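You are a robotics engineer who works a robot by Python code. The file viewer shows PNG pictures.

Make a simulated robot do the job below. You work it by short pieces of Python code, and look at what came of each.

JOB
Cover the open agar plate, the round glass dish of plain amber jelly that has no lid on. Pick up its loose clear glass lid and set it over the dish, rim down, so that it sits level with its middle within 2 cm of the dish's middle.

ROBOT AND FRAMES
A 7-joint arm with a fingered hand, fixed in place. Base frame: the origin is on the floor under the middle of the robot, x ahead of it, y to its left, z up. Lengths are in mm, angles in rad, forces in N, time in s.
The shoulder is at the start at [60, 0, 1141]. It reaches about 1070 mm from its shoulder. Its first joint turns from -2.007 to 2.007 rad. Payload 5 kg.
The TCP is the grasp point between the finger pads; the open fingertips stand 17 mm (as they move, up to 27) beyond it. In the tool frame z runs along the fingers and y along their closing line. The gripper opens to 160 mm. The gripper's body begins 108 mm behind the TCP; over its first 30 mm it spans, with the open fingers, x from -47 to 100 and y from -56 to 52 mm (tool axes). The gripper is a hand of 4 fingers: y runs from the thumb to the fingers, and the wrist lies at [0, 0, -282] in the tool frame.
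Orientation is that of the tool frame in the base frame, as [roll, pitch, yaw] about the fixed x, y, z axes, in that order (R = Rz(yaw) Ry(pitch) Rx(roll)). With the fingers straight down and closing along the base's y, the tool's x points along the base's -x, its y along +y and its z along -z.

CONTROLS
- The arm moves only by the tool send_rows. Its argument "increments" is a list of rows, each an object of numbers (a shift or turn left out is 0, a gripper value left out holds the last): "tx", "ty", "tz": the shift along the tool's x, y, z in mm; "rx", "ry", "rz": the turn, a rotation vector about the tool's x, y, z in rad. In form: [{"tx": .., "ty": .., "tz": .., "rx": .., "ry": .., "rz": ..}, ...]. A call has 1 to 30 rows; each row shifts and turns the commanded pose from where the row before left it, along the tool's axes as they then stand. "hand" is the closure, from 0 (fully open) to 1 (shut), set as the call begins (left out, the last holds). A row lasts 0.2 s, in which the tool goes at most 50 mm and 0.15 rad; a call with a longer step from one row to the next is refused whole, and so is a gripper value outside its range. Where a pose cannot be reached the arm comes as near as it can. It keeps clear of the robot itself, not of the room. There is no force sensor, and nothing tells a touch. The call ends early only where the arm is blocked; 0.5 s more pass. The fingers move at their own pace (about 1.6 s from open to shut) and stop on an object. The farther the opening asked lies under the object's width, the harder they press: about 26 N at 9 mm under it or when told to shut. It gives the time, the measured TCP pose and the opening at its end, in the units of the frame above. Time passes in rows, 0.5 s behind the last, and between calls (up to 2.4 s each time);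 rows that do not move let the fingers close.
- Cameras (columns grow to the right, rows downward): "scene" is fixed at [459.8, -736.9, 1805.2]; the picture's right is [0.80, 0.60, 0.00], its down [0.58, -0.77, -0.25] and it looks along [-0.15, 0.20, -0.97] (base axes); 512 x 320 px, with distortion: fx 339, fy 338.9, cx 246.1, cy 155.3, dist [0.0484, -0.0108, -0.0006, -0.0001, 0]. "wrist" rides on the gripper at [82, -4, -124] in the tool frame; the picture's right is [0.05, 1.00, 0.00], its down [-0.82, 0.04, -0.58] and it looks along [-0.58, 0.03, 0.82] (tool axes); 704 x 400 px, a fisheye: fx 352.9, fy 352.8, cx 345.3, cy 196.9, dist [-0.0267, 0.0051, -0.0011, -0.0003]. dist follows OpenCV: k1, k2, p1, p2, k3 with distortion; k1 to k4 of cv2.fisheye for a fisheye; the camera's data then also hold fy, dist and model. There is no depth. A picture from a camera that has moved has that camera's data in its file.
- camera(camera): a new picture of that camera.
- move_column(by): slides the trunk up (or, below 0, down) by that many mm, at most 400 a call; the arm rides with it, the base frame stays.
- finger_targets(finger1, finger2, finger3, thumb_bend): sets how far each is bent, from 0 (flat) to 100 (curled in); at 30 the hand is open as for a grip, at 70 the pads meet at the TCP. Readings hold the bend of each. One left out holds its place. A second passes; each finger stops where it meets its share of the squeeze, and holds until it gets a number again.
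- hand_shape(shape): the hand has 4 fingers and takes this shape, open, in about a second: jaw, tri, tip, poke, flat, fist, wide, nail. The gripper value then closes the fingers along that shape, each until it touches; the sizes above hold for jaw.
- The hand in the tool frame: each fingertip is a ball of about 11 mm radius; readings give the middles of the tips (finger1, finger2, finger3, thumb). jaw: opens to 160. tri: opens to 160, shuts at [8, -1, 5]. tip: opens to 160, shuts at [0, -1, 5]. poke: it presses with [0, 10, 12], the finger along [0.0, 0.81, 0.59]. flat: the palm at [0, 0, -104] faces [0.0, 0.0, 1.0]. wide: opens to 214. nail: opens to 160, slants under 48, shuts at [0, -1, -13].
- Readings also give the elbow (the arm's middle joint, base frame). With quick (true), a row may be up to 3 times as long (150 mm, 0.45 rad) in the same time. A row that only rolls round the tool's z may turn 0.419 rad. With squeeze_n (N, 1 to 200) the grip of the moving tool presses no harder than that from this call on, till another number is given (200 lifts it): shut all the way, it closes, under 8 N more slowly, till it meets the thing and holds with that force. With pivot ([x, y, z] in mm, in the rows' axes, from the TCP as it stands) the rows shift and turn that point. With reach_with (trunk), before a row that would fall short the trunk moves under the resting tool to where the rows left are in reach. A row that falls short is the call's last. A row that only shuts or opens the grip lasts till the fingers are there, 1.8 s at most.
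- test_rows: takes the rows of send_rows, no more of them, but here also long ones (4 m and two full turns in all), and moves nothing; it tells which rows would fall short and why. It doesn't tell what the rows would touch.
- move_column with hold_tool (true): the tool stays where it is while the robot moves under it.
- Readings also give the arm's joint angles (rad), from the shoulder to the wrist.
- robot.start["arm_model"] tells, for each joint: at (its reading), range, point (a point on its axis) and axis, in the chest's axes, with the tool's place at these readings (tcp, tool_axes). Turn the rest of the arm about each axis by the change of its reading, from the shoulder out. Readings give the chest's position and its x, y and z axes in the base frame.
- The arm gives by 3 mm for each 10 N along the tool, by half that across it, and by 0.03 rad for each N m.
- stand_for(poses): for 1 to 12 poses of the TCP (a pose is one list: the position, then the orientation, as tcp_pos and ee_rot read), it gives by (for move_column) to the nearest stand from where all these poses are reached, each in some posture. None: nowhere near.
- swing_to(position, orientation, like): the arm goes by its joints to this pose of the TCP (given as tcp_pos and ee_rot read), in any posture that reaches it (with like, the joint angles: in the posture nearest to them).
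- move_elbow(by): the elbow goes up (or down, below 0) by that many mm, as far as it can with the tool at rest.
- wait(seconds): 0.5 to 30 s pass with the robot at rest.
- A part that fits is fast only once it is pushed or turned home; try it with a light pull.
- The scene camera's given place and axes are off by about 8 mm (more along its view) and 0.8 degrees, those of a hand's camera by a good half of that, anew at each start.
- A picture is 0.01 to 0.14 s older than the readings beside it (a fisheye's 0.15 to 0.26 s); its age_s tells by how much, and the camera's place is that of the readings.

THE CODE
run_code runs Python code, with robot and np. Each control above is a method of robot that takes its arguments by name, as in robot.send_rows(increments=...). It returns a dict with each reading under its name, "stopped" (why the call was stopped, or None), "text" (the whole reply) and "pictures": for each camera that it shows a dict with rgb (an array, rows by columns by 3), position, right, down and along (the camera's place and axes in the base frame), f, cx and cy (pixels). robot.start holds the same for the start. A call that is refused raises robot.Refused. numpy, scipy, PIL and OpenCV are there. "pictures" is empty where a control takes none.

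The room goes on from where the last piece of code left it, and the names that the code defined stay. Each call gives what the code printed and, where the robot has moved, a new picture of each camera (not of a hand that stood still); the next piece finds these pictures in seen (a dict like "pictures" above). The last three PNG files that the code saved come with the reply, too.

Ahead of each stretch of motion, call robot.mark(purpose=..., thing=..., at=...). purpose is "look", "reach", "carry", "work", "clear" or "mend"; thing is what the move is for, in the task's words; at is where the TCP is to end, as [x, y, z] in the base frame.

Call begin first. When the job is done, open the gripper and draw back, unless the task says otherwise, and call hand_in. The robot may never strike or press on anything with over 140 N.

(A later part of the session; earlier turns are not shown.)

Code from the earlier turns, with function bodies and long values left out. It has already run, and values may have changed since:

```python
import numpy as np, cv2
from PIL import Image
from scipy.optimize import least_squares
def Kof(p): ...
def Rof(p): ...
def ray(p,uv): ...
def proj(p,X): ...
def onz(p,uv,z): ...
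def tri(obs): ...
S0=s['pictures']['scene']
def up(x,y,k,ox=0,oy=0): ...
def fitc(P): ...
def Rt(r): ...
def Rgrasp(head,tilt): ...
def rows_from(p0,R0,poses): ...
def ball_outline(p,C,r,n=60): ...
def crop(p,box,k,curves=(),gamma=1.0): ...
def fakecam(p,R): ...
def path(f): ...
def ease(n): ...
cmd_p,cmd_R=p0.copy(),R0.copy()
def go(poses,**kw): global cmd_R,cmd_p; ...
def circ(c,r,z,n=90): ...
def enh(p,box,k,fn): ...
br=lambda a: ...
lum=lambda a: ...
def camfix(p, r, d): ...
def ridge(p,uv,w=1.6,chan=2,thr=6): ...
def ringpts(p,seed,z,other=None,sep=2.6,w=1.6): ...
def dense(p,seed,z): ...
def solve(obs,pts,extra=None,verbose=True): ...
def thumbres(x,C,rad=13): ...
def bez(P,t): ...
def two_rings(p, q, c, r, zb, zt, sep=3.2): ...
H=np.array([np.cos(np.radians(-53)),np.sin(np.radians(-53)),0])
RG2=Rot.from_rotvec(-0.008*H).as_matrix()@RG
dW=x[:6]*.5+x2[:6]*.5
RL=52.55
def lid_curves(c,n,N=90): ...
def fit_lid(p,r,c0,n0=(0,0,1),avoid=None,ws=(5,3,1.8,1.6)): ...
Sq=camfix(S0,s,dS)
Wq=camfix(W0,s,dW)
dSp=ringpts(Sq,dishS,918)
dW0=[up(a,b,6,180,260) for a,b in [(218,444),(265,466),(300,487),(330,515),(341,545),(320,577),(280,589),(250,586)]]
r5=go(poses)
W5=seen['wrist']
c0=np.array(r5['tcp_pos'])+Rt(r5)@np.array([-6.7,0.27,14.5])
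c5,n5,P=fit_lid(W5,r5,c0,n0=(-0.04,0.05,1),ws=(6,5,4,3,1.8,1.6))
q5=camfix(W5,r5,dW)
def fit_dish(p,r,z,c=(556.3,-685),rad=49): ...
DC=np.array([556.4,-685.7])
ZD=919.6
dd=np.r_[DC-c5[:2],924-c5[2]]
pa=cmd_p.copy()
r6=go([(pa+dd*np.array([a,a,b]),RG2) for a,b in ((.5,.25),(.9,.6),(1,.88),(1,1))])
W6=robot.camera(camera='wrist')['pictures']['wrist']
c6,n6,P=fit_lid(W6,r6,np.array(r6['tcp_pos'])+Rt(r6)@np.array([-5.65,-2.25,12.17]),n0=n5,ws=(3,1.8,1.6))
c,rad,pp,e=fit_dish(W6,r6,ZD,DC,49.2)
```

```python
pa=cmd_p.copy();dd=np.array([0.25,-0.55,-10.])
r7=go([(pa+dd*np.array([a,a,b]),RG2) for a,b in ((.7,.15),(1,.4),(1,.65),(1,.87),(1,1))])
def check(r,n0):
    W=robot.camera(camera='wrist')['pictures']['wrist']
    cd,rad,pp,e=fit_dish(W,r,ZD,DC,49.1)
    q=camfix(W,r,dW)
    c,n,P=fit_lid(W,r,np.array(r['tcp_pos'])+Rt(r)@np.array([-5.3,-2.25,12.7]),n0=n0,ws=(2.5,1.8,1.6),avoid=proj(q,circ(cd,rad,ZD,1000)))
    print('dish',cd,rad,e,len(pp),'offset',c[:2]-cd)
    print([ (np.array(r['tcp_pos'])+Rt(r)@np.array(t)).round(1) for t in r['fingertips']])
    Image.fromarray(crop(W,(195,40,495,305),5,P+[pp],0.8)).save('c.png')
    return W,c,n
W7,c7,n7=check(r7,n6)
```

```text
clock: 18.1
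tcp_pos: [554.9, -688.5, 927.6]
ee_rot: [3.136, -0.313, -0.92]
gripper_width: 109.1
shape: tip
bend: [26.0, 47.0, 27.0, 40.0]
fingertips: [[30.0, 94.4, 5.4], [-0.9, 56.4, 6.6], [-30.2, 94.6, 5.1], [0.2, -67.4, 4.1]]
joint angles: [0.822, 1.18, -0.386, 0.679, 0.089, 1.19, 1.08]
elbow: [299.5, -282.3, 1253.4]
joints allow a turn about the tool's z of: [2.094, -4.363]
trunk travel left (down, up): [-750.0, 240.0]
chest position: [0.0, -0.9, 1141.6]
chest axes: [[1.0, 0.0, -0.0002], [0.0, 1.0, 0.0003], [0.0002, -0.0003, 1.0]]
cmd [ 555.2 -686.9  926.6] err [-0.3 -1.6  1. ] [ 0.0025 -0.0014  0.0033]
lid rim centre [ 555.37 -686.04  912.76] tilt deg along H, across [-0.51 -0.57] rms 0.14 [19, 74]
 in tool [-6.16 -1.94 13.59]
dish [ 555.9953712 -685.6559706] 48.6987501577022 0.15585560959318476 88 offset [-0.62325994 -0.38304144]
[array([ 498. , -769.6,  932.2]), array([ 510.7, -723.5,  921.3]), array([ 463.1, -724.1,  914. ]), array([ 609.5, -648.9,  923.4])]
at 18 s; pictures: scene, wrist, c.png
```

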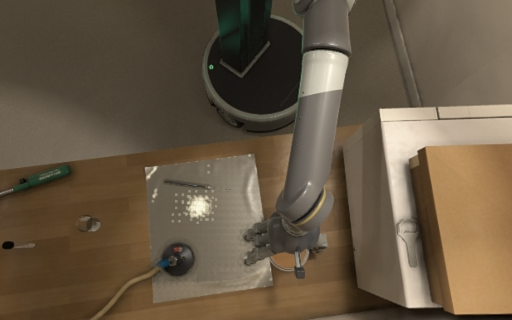

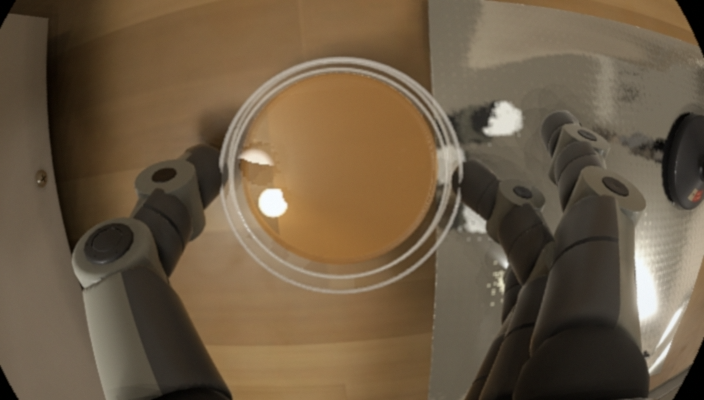

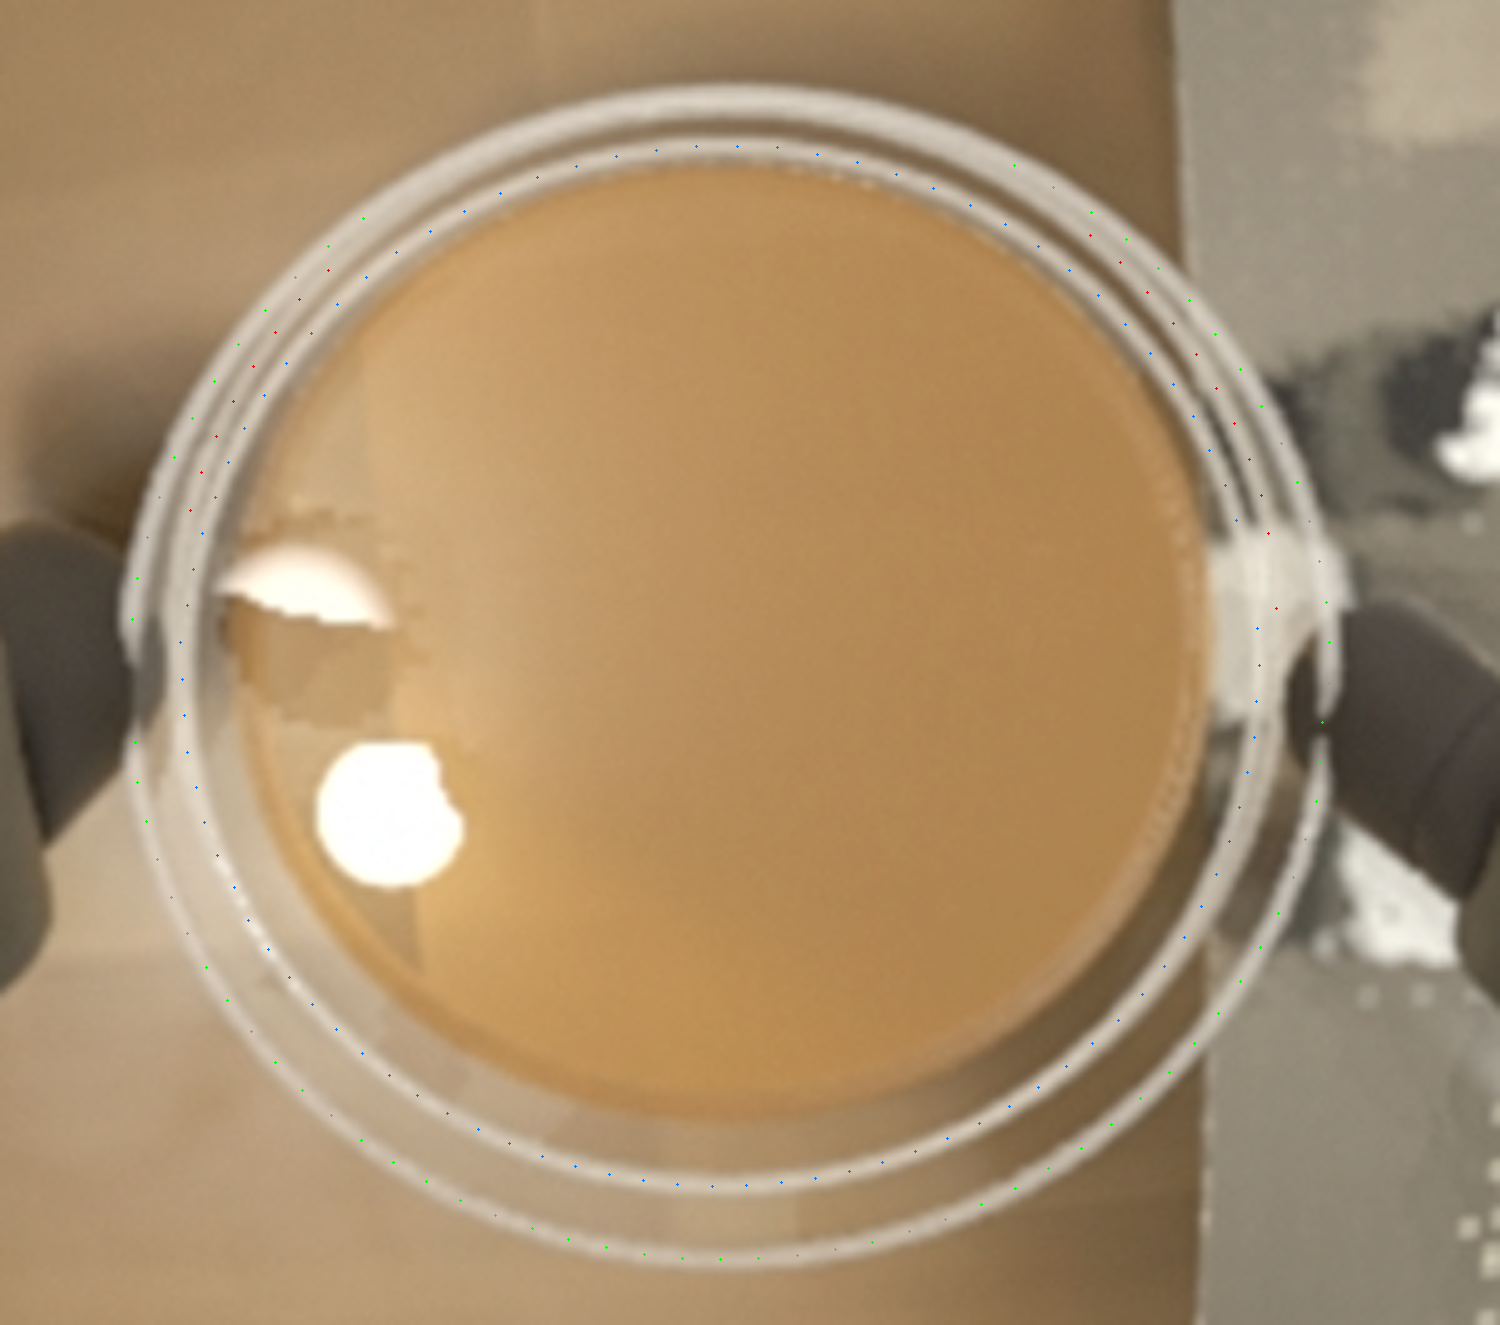

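```python
r8=robot.finger_targets(finger1=5,finger3=5);print(r8['text'])
W8,c8,n8=check(r8,n7)
```

```text
clock: 19.2
tcp_pos: [554.8, -688.4, 928.0]
ee_rot: [3.136, -0.318, -0.924]
gripper_width: 165.2
shape: fingers
bend: [13.0, 47.0, 14.0, 45.0]
fingertips: [[30.0, 110.8, -3.8], [-0.9, 56.4, 6.6], [-29.6, 111.6, -3.7], [-0.3, -66.3, 4.9]]
joint angles: [0.822, 1.18, -0.386, 0.681, 0.089, 1.19, 1.08]
elbow: [299.5, -282.3, 1253.4]
trunk travel left (down, up): [-750.0, 240.0]
chest position: [-0.1, -0.9, 1141.6]
chest axes: [[1.0, 0.0, -0.0001], [0.0, 1.0, 0.0002], [0.0001, -0.0002, 1.0]]
lid rim centre [ 555.3  -686.28  912.53] tilt deg along H, across [-0.97  0.14] rms 0.11 [21, 72]
 in tool [-6.15 -1.76 14.25]
dish [ 555.61655321 -685.04468738] 49.24242907824174 0.13923277628082564 88 offset [-0.31242753 -1.24002423]
[array([ 482.7, -776.8,  941.6]), array([ 510.4, -723.3,  921.7]), array([ 448. , -732.1,  922.9]), array([ 608.5, -649.6,  922.9])]
at 19 s; pictures: scene, wrist, c.png
```

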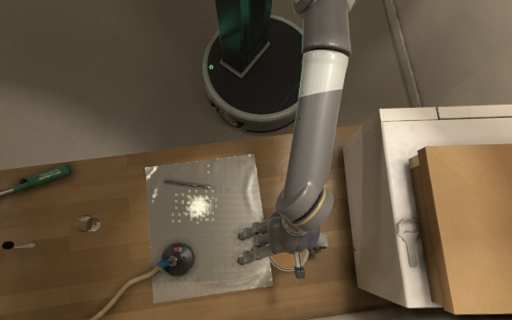

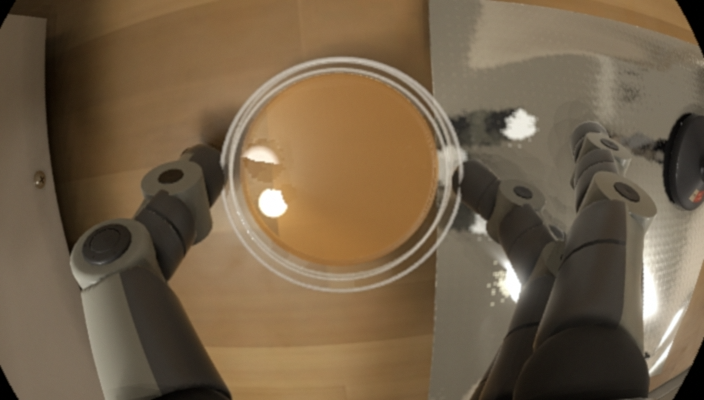

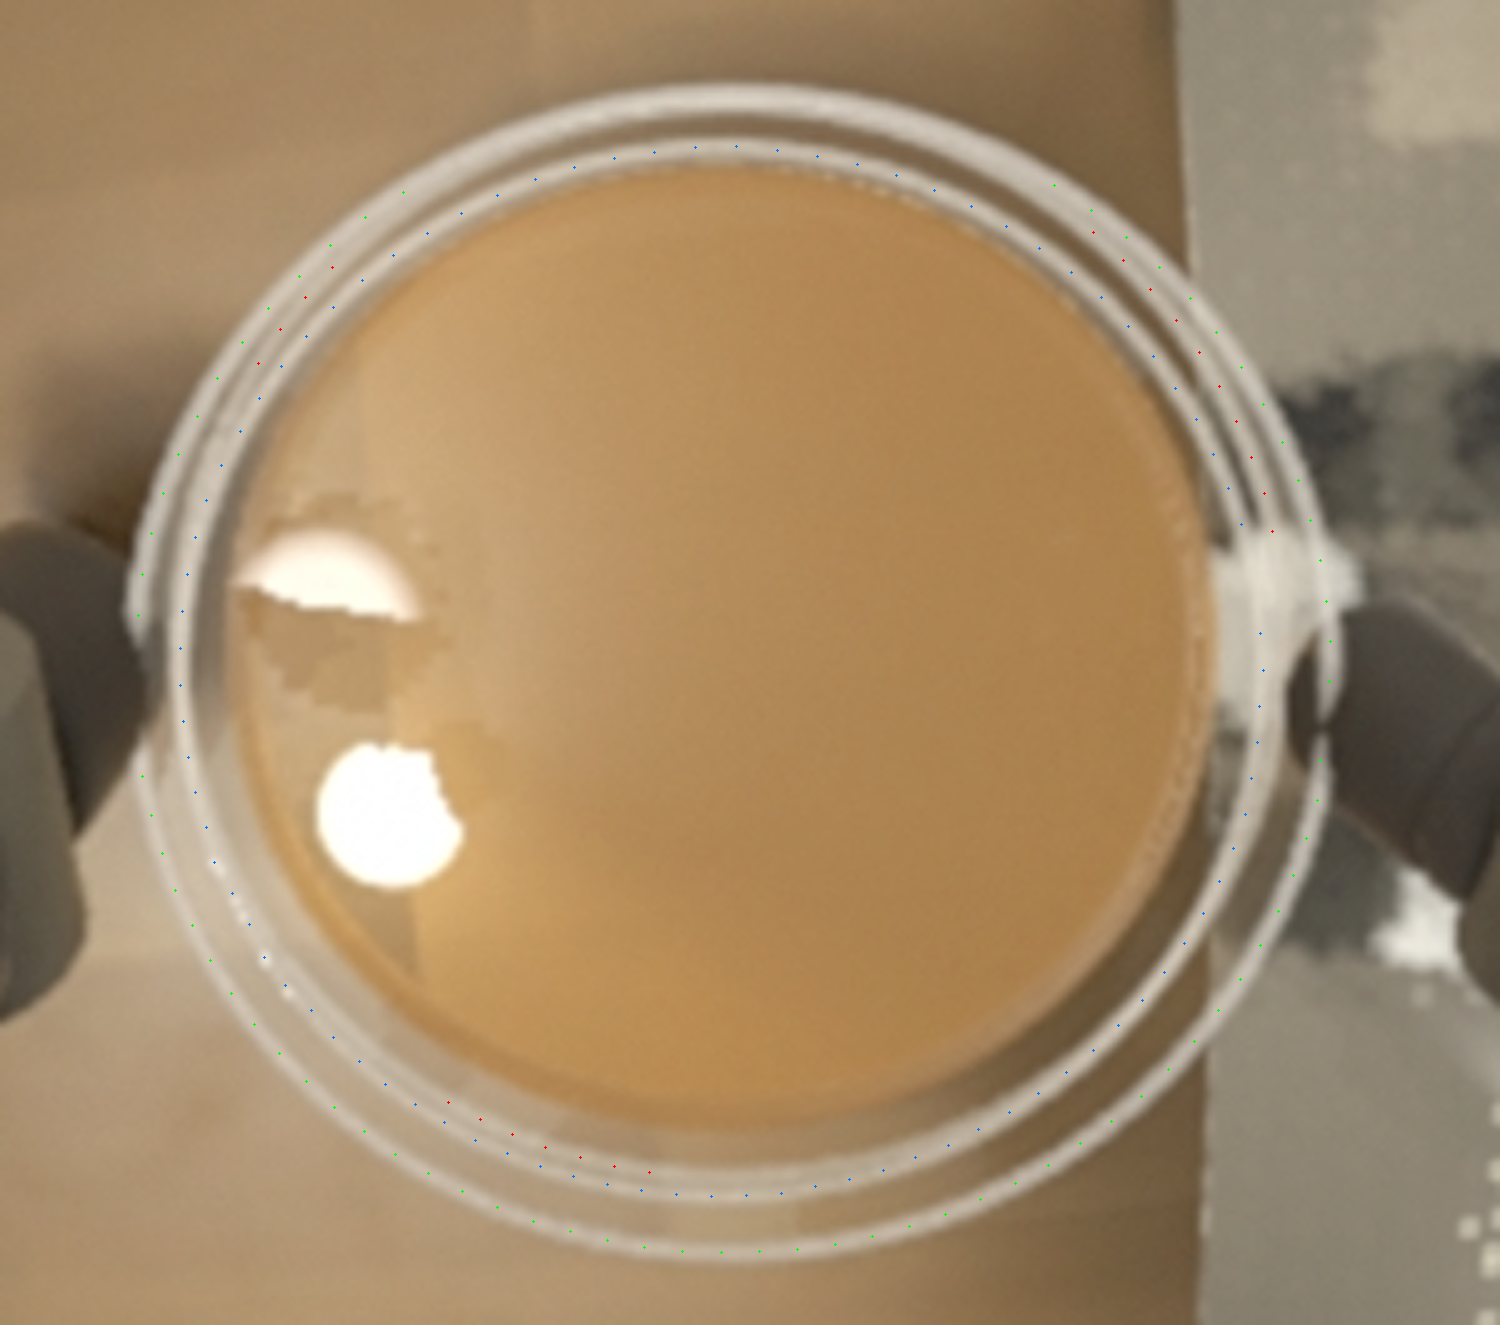

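```python
pa=cmd_p.copy();dd=np.array([0.3,0.7,-5.6])
r9=go([(pa+dd*b,RG2) for b in (.3,.62,.87,1)])
W9,c9,n9=check(r9,n8)
```

```text
clock: 20.5
tcp_pos: [554.5, -686.4, 921.9]
ee_rot: [3.137, -0.318, -0.924]
gripper_width: 164.6
shape: fingers
bend: [13.0, 47.0, 14.0, 45.0]
fingertips: [[30.0, 110.8, -3.8], [0.2, 57.2, 6.1], [-29.6, 111.6, -3.7], [-0.3, -66.3, 4.9]]
joint angles: [0.819, 1.178, -0.382, 0.696, 0.094, 1.171, 1.084]
elbow: [304.2, -282.5, 1259.8]
joints allow a turn about the tool's z of: [2.094, -4.363]
trunk travel left (down, up): [-750.0, 240.0]
chest position: [-0.2, -0.7, 1141.6]
chest axes: [[1.0, 0.0, 0.0001], [0.0, 1.0, 0.0001], [-0.0001, -0.0001, 1.0]]
cmd [ 555.5 -686.2  921. ] err [-1.  -0.2  0.9] [-0.0009 -0.0052 -0.0004]
lid rim centre [ 555.62 -683.99  908.04] tilt deg along H, across [-0.22 -0.11] rms 0.13 [38, 75]
 in tool [-5.52 -2.4  12.76]
dish [ 555.72885522 -683.92426754] 49.193740650031316 0.11458901311802003 90 offset [-0.11079046 -0.06886648]
[array([ 482.5, -774.8,  935.4]), array([ 510. , -722.5,  916.4]), array([ 447.7, -730.2,  916.6]), array([ 608.2, -647.5,  916.9])]
at 20 s; pictures: scene, wrist, c.png
```

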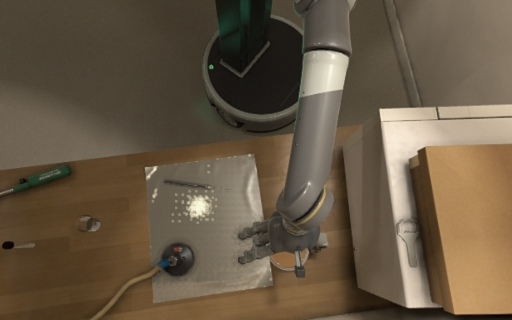

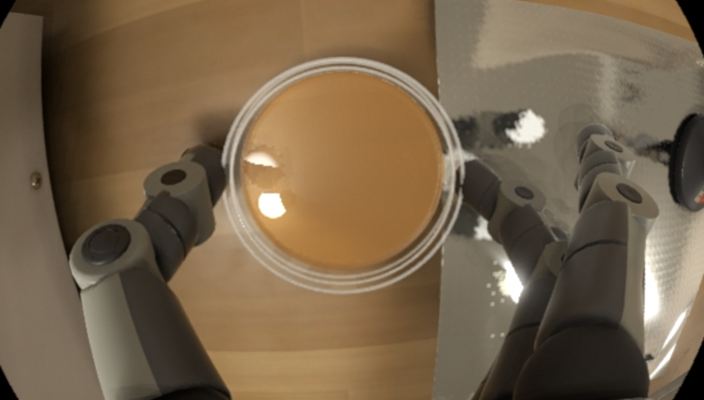

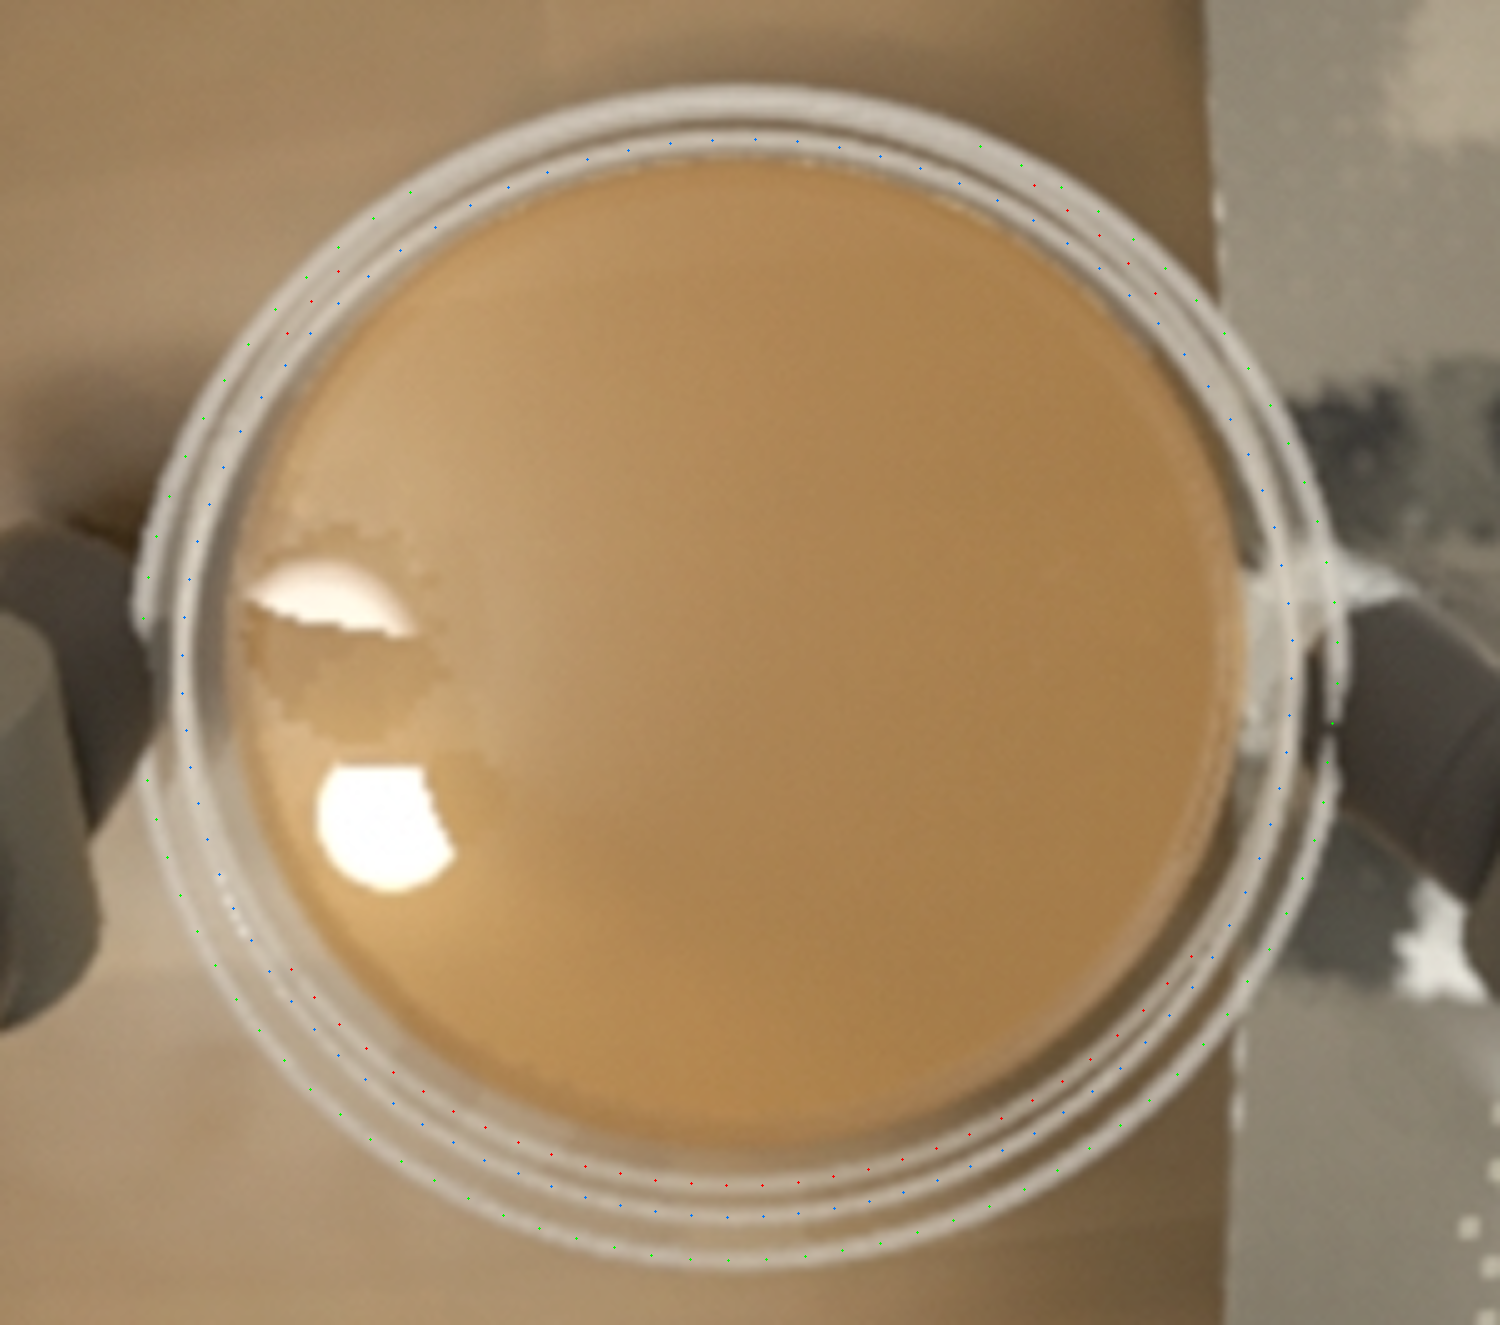

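```python
back=cmd_p+np.array([0,0,130.])-110*H
robot.mark(purpose='clear',thing='clear glass lid on the agar plate',at=back.round().tolist())
r10=robot.finger_targets(finger2=34,thumb_bend=34);print(r10['text'])
W10,c10,n10=check(r10,n9)
```

```text
clock: 21.8
tcp_pos: [556.4, -686.6, 919.6]
ee_rot: [3.136, -0.318, -0.924]
gripper_width: 178.8
shape: fingers
bend: [4.0, 40.0, 7.0, 41.0]
fingertips: [[29.7, 120.3, -10.8], [0.1, 70.5, 6.7], [-29.8, 116.7, -7.7], [-0.1, -69.8, 5.5]]
joint angles: [0.819, 1.182, -0.384, 0.695, 0.094, 1.171, 1.086]
elbow: [303.0, -281.7, 1253.8]
trunk travel left (down, up): [-750.0, 240.0]
chest position: [-0.1, -0.8, 1141.6]
chest axes: [[1.0, 0.0, -0.0001], [0.0, 1.0, 0.0002], [0.0001, -0.0002, 1.0]]
lid rim centre [ 557.84 -683.91  906.59] tilt deg along H, across [3.26 7.45] rms 0.3 [47, 22]
 in tool [-5.28 -2.84 11.94]
dish [ 555.64239831 -684.55275764] 49.157146701599714 0.10331435086733491 90 offset [2.20244519 0.64262925]
[array([ 475.3, -778.7,  939.8]), array([ 501.4, -730.8,  913.6]), array([ 444.7, -732.2,  918.2]), array([ 613.1, -645.9,  914. ])]
at 22 s; pictures: scene, wrist, c.png
```

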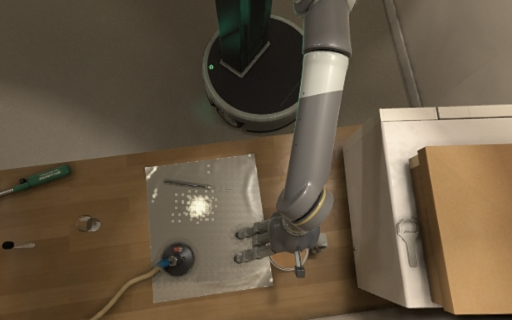

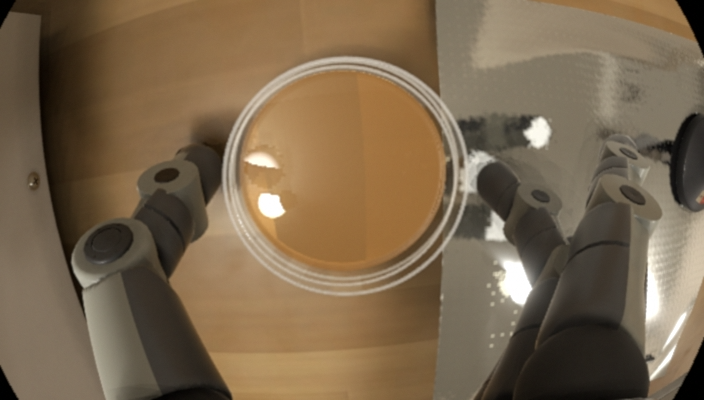

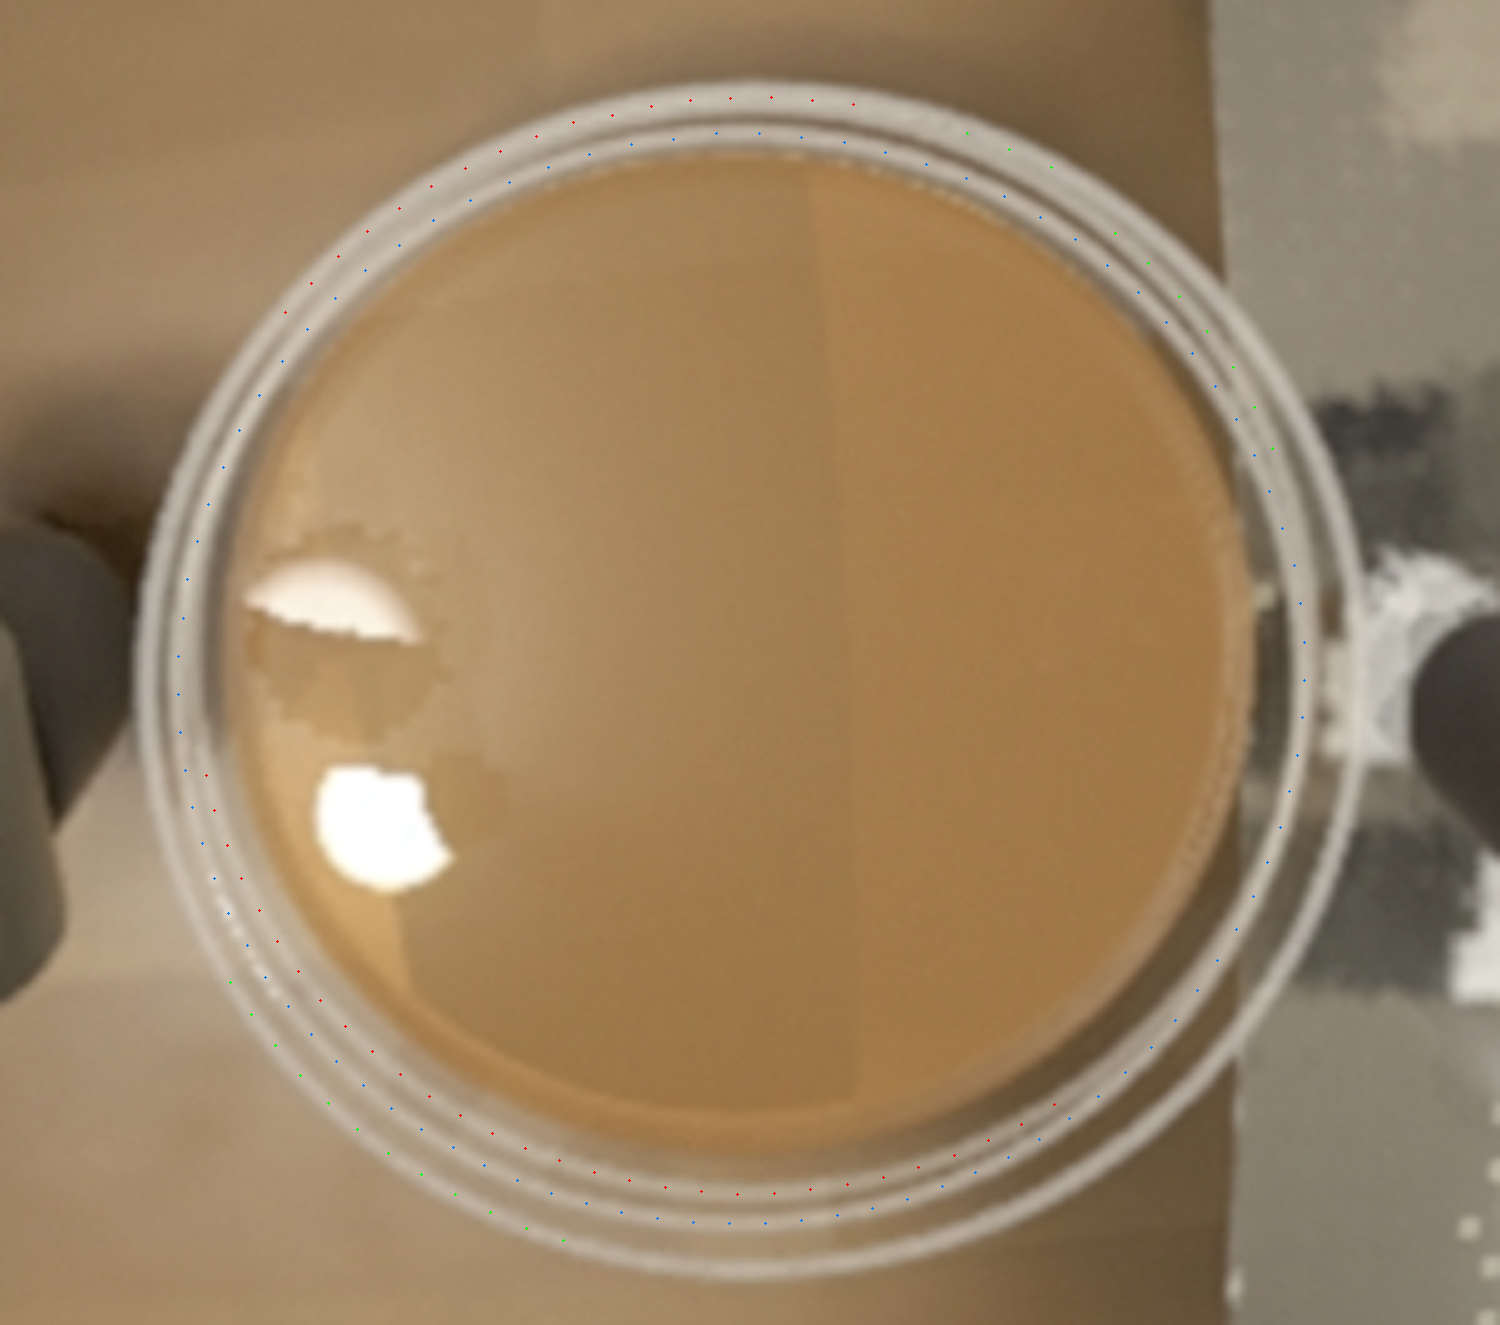

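```python
print(robot.test_rows(increments=[dict(tx=0)])['text'])
W=robot.camera(camera='wrist')['pictures']['wrist']
Image.fromarray(crop(W,(130,40,570,305),3,[],0.8)).save('c.png')
```

```text
every row is in reach
fingertips at the last pose, as now bent (base frame): [[474.0, -779.0, 942.0], [500.0, -730.0, 916.0], [443.0, -732.0, 920.0], [612.0, -646.0, 916.0]]
at 22 s; pictures: scene, wrist, c.png
```

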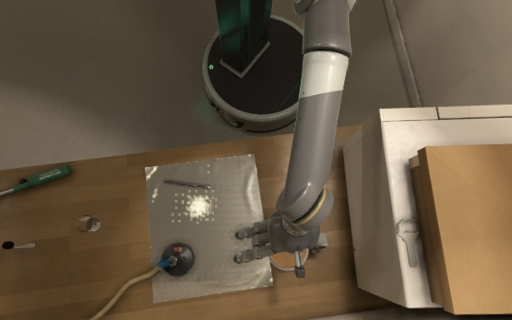

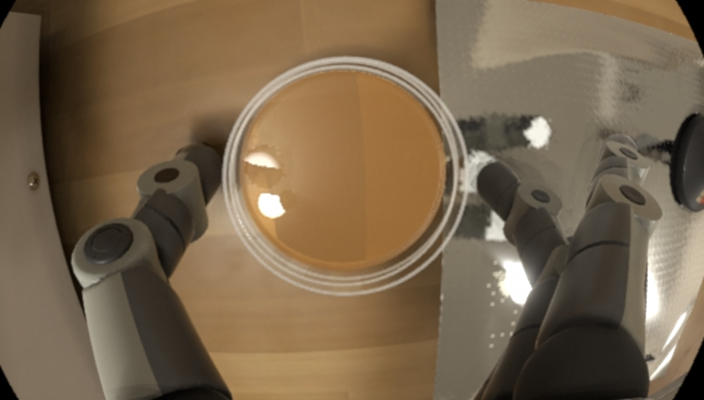

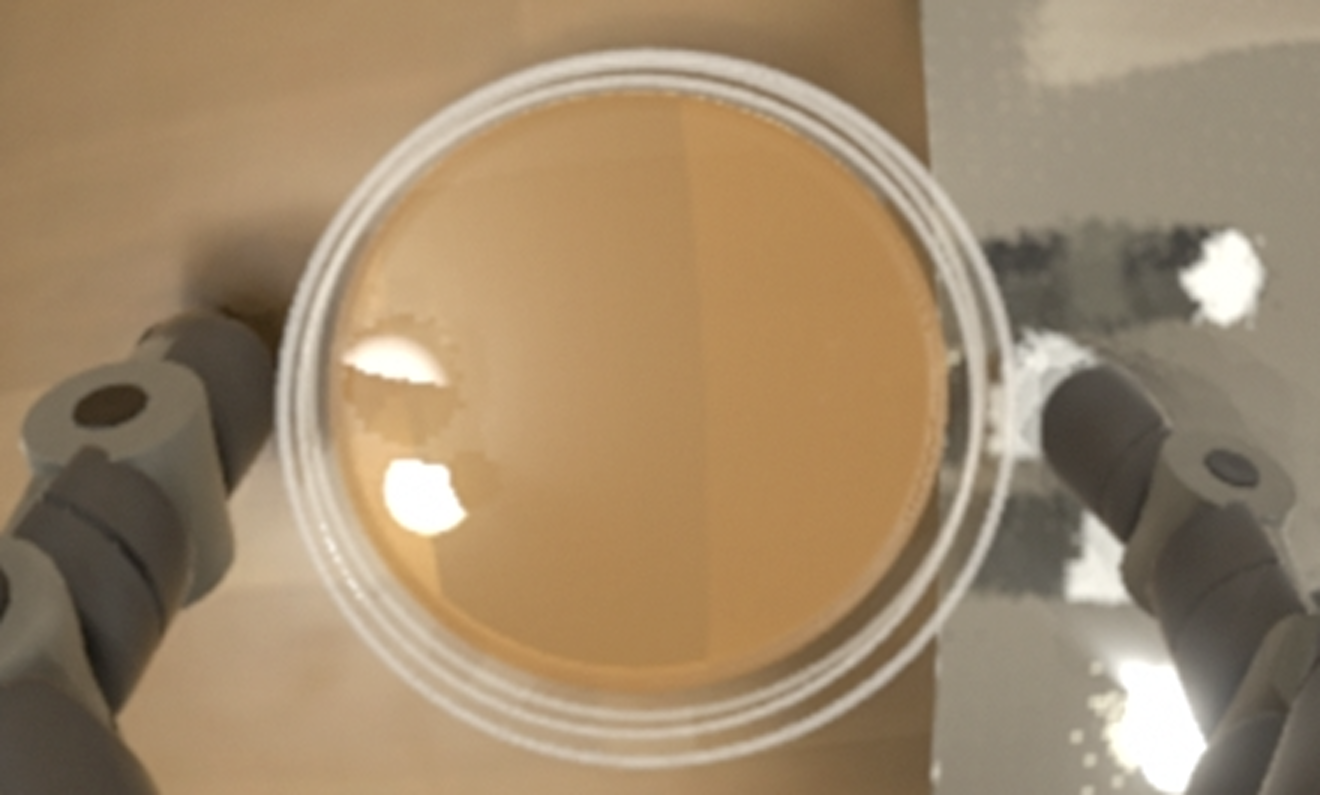

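```python
pa=cmd_p.copy();side=-RG2[:,1]
r11=go([(pa+side*a+[0,0,b],RG2) for a,b in ((1,3),(2.5,10),(3,21),(3,35))])
pb=cmd_p.copy()
r12=go([(bez([pb,pb+[0,0,60],back],t),RG2) for t in ease(8)],hand=0)
```

```text
clock: 23.1
tcp_pos: [557.5, -685.1, 956.8]
ee_rot: [3.136, -0.318, -0.924]
gripper_width: 185.2
shape: fingers
bend: [7.0, 37.0, 7.0, 37.0]
fingertips: [[30.0, 117.7, -9.3], [0.1, 75.8, 7.4], [-30.0, 118.2, -7.2], [0.8, -79.4, 5.4]]
joint angles: [0.817, 1.155, -0.4, 0.653, 0.066, 1.251, 1.072]
elbow: [303.9, -283.0, 1264.0]
joints allow a turn about the tool's z of: [2.094, -4.363]
trunk travel left (down, up): [-750.0, 240.0]
chest position: [-0.1, -0.9, 1141.6]
chest axes: [[1.0, 0.0, -0.0001], [0.0, 1.0, 0.0003], [0.0001, -0.0003, 1.0]]
cmd [ 557.9 -684.4  956. ] err [-0.4 -0.7  0.8] [-0.0015 -0.0045 -0.0007]
clock: 25.2
tcp_pos: [491.0, -600.5, 1051.7]
ee_rot: [3.137, -0.32, -0.924]
gripper_width: 159.3
shape: tip
bend: [3.0, 30.0, 1.0, 30.0]
fingertips: [[30.5, 122.5, -12.4], [-0.3, 91.3, 6.9], [-29.8, 124.6, -15.4], [0.3, -93.8, 4.3]]
joint angles: [0.686, 0.696, -0.433, 1.274, 0.073, 1.077, 1.044]
elbow: [261.9, -189.6, 1414.4]
joints allow a turn about the tool's z of: [2.793, -4.538]
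trunk travel left (down, up): [-750.0, 240.0]
chest position: [0.1, -1.1, 1141.5]
chest axes: [[1.0, 0.0, -0.0003], [0.0, 1.0, 0.0004], [0.0003, -0.0004, 1.0]]
cmd [ 489.3 -598.3 1051. ] err [ 1.7 -2.2  0.7] [-0.0025 -0.0064 -0.0004]
at 25 s; pictures: scene, wrist
```

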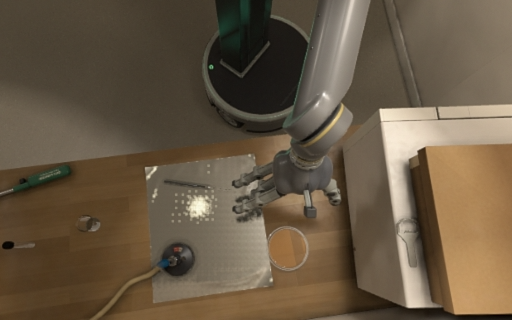

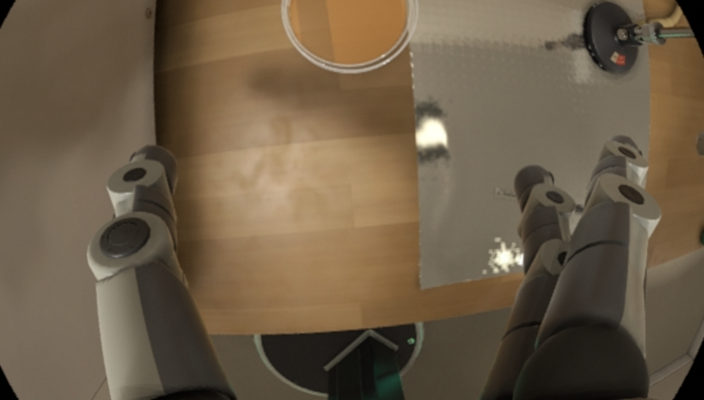

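```python
We=seen['wrist'];Se=seen['scene'];q=camfix(We,r12,dW)
Image.fromarray(np.vstack([crop(We,(265,0,435,85),8),crop(We,(265,0,435,85),8,[proj(q,circ((555.8,-684.6),RL,907.3)),proj(q,circ((555.8,-684.6),RL,921.4)),proj(q,circ((555.8,-684.6),49.15,ZD))])])).save('a.png')
Image.fromarray(np.hstack([crop(k,(255,215,320,280),12) for k in (S0,Se)])).save('b.png')
Image.fromarray(np.vstack([crop(k,(0,140,400,320),3) for k in (S0,Se)])).save('c.png')
print('start dish',fitc(onz(Sq,dSp,920))[:2],'now lid',fitc(onz(Sq,ringpts(Se,proj(Sq,circ((556,-685),52.5,915,24)),915),915))[:2])
```

```text
start dish (array([ 556.2, -685.2]), np.float64(48.6)) now lid (array([ 554.8, -686.7]), np.float64(51.9))
at 25 s; pictures: a.png, b.png, c.png
```

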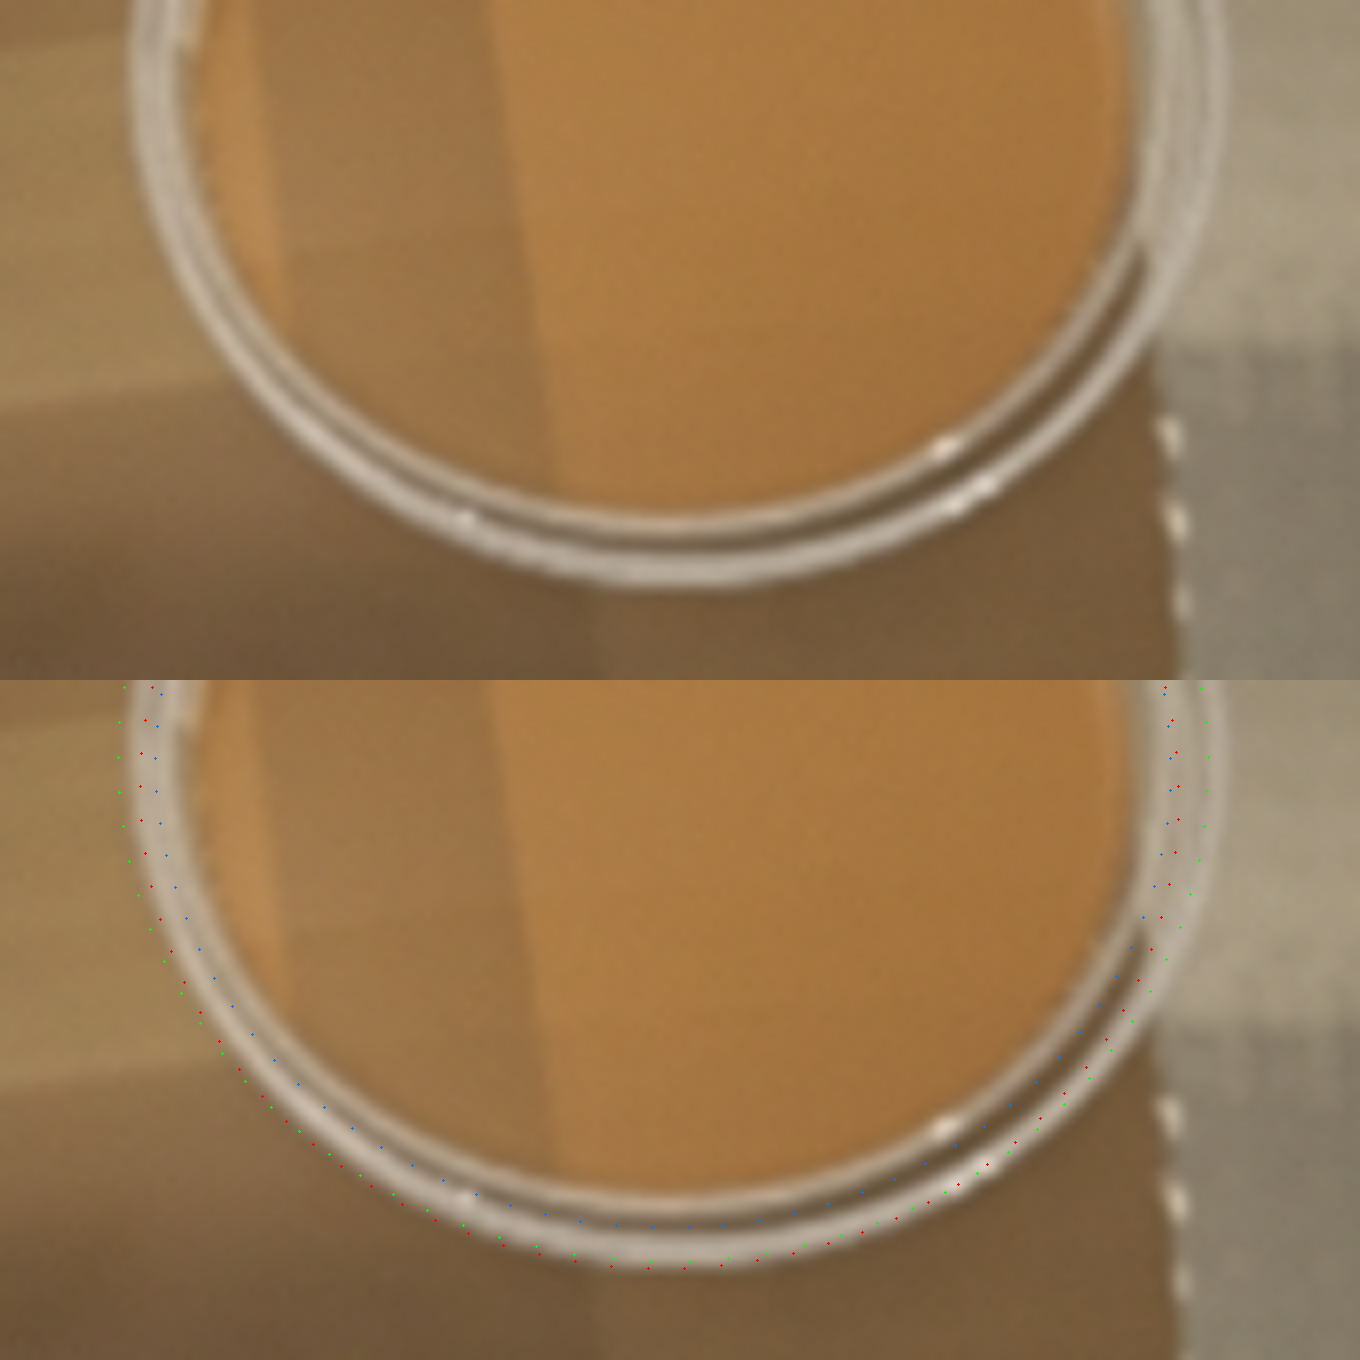

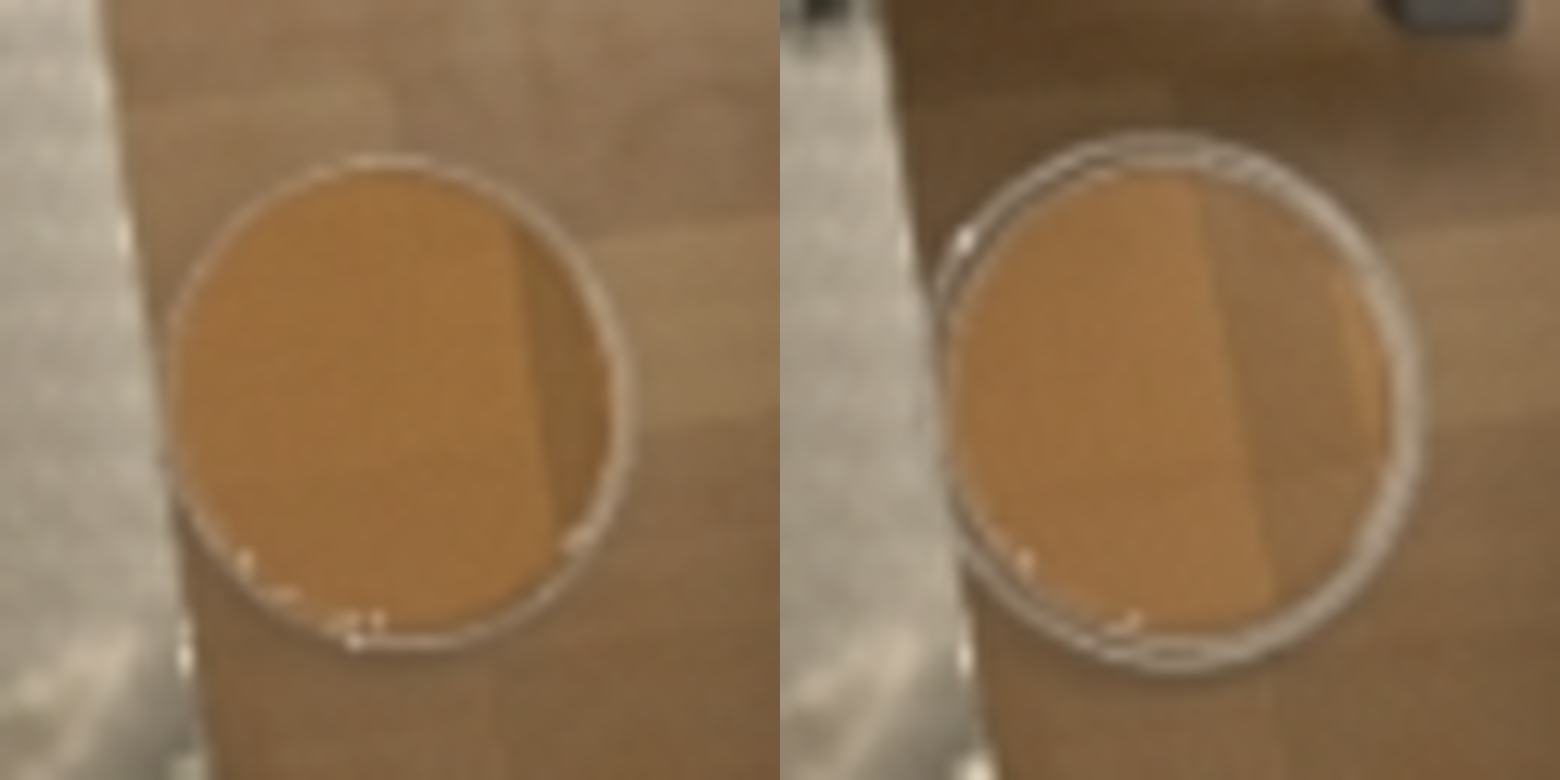

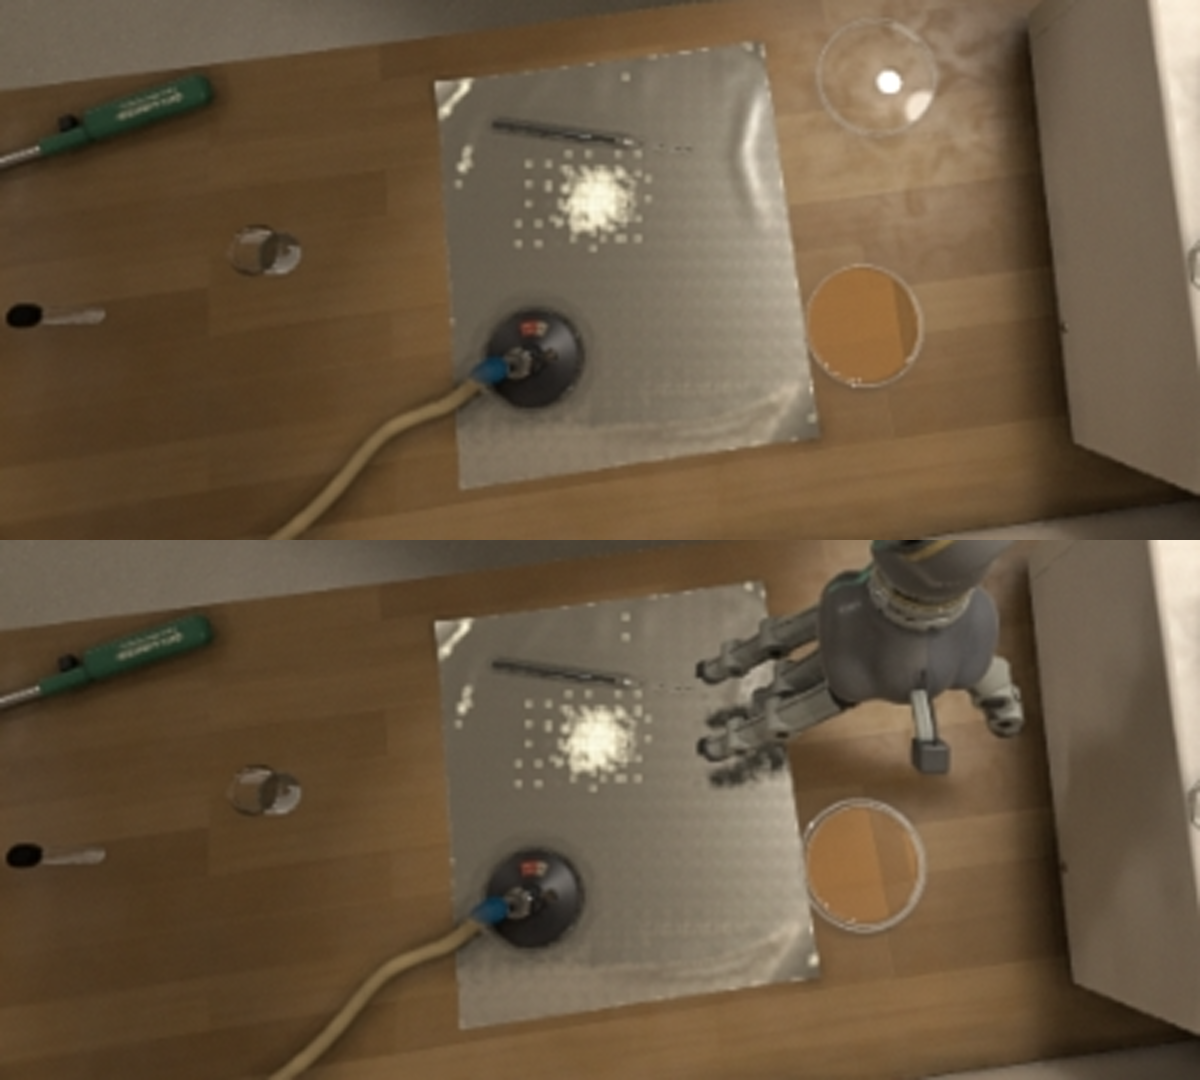

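Request:
hand_in()

```text
Handed in.
```

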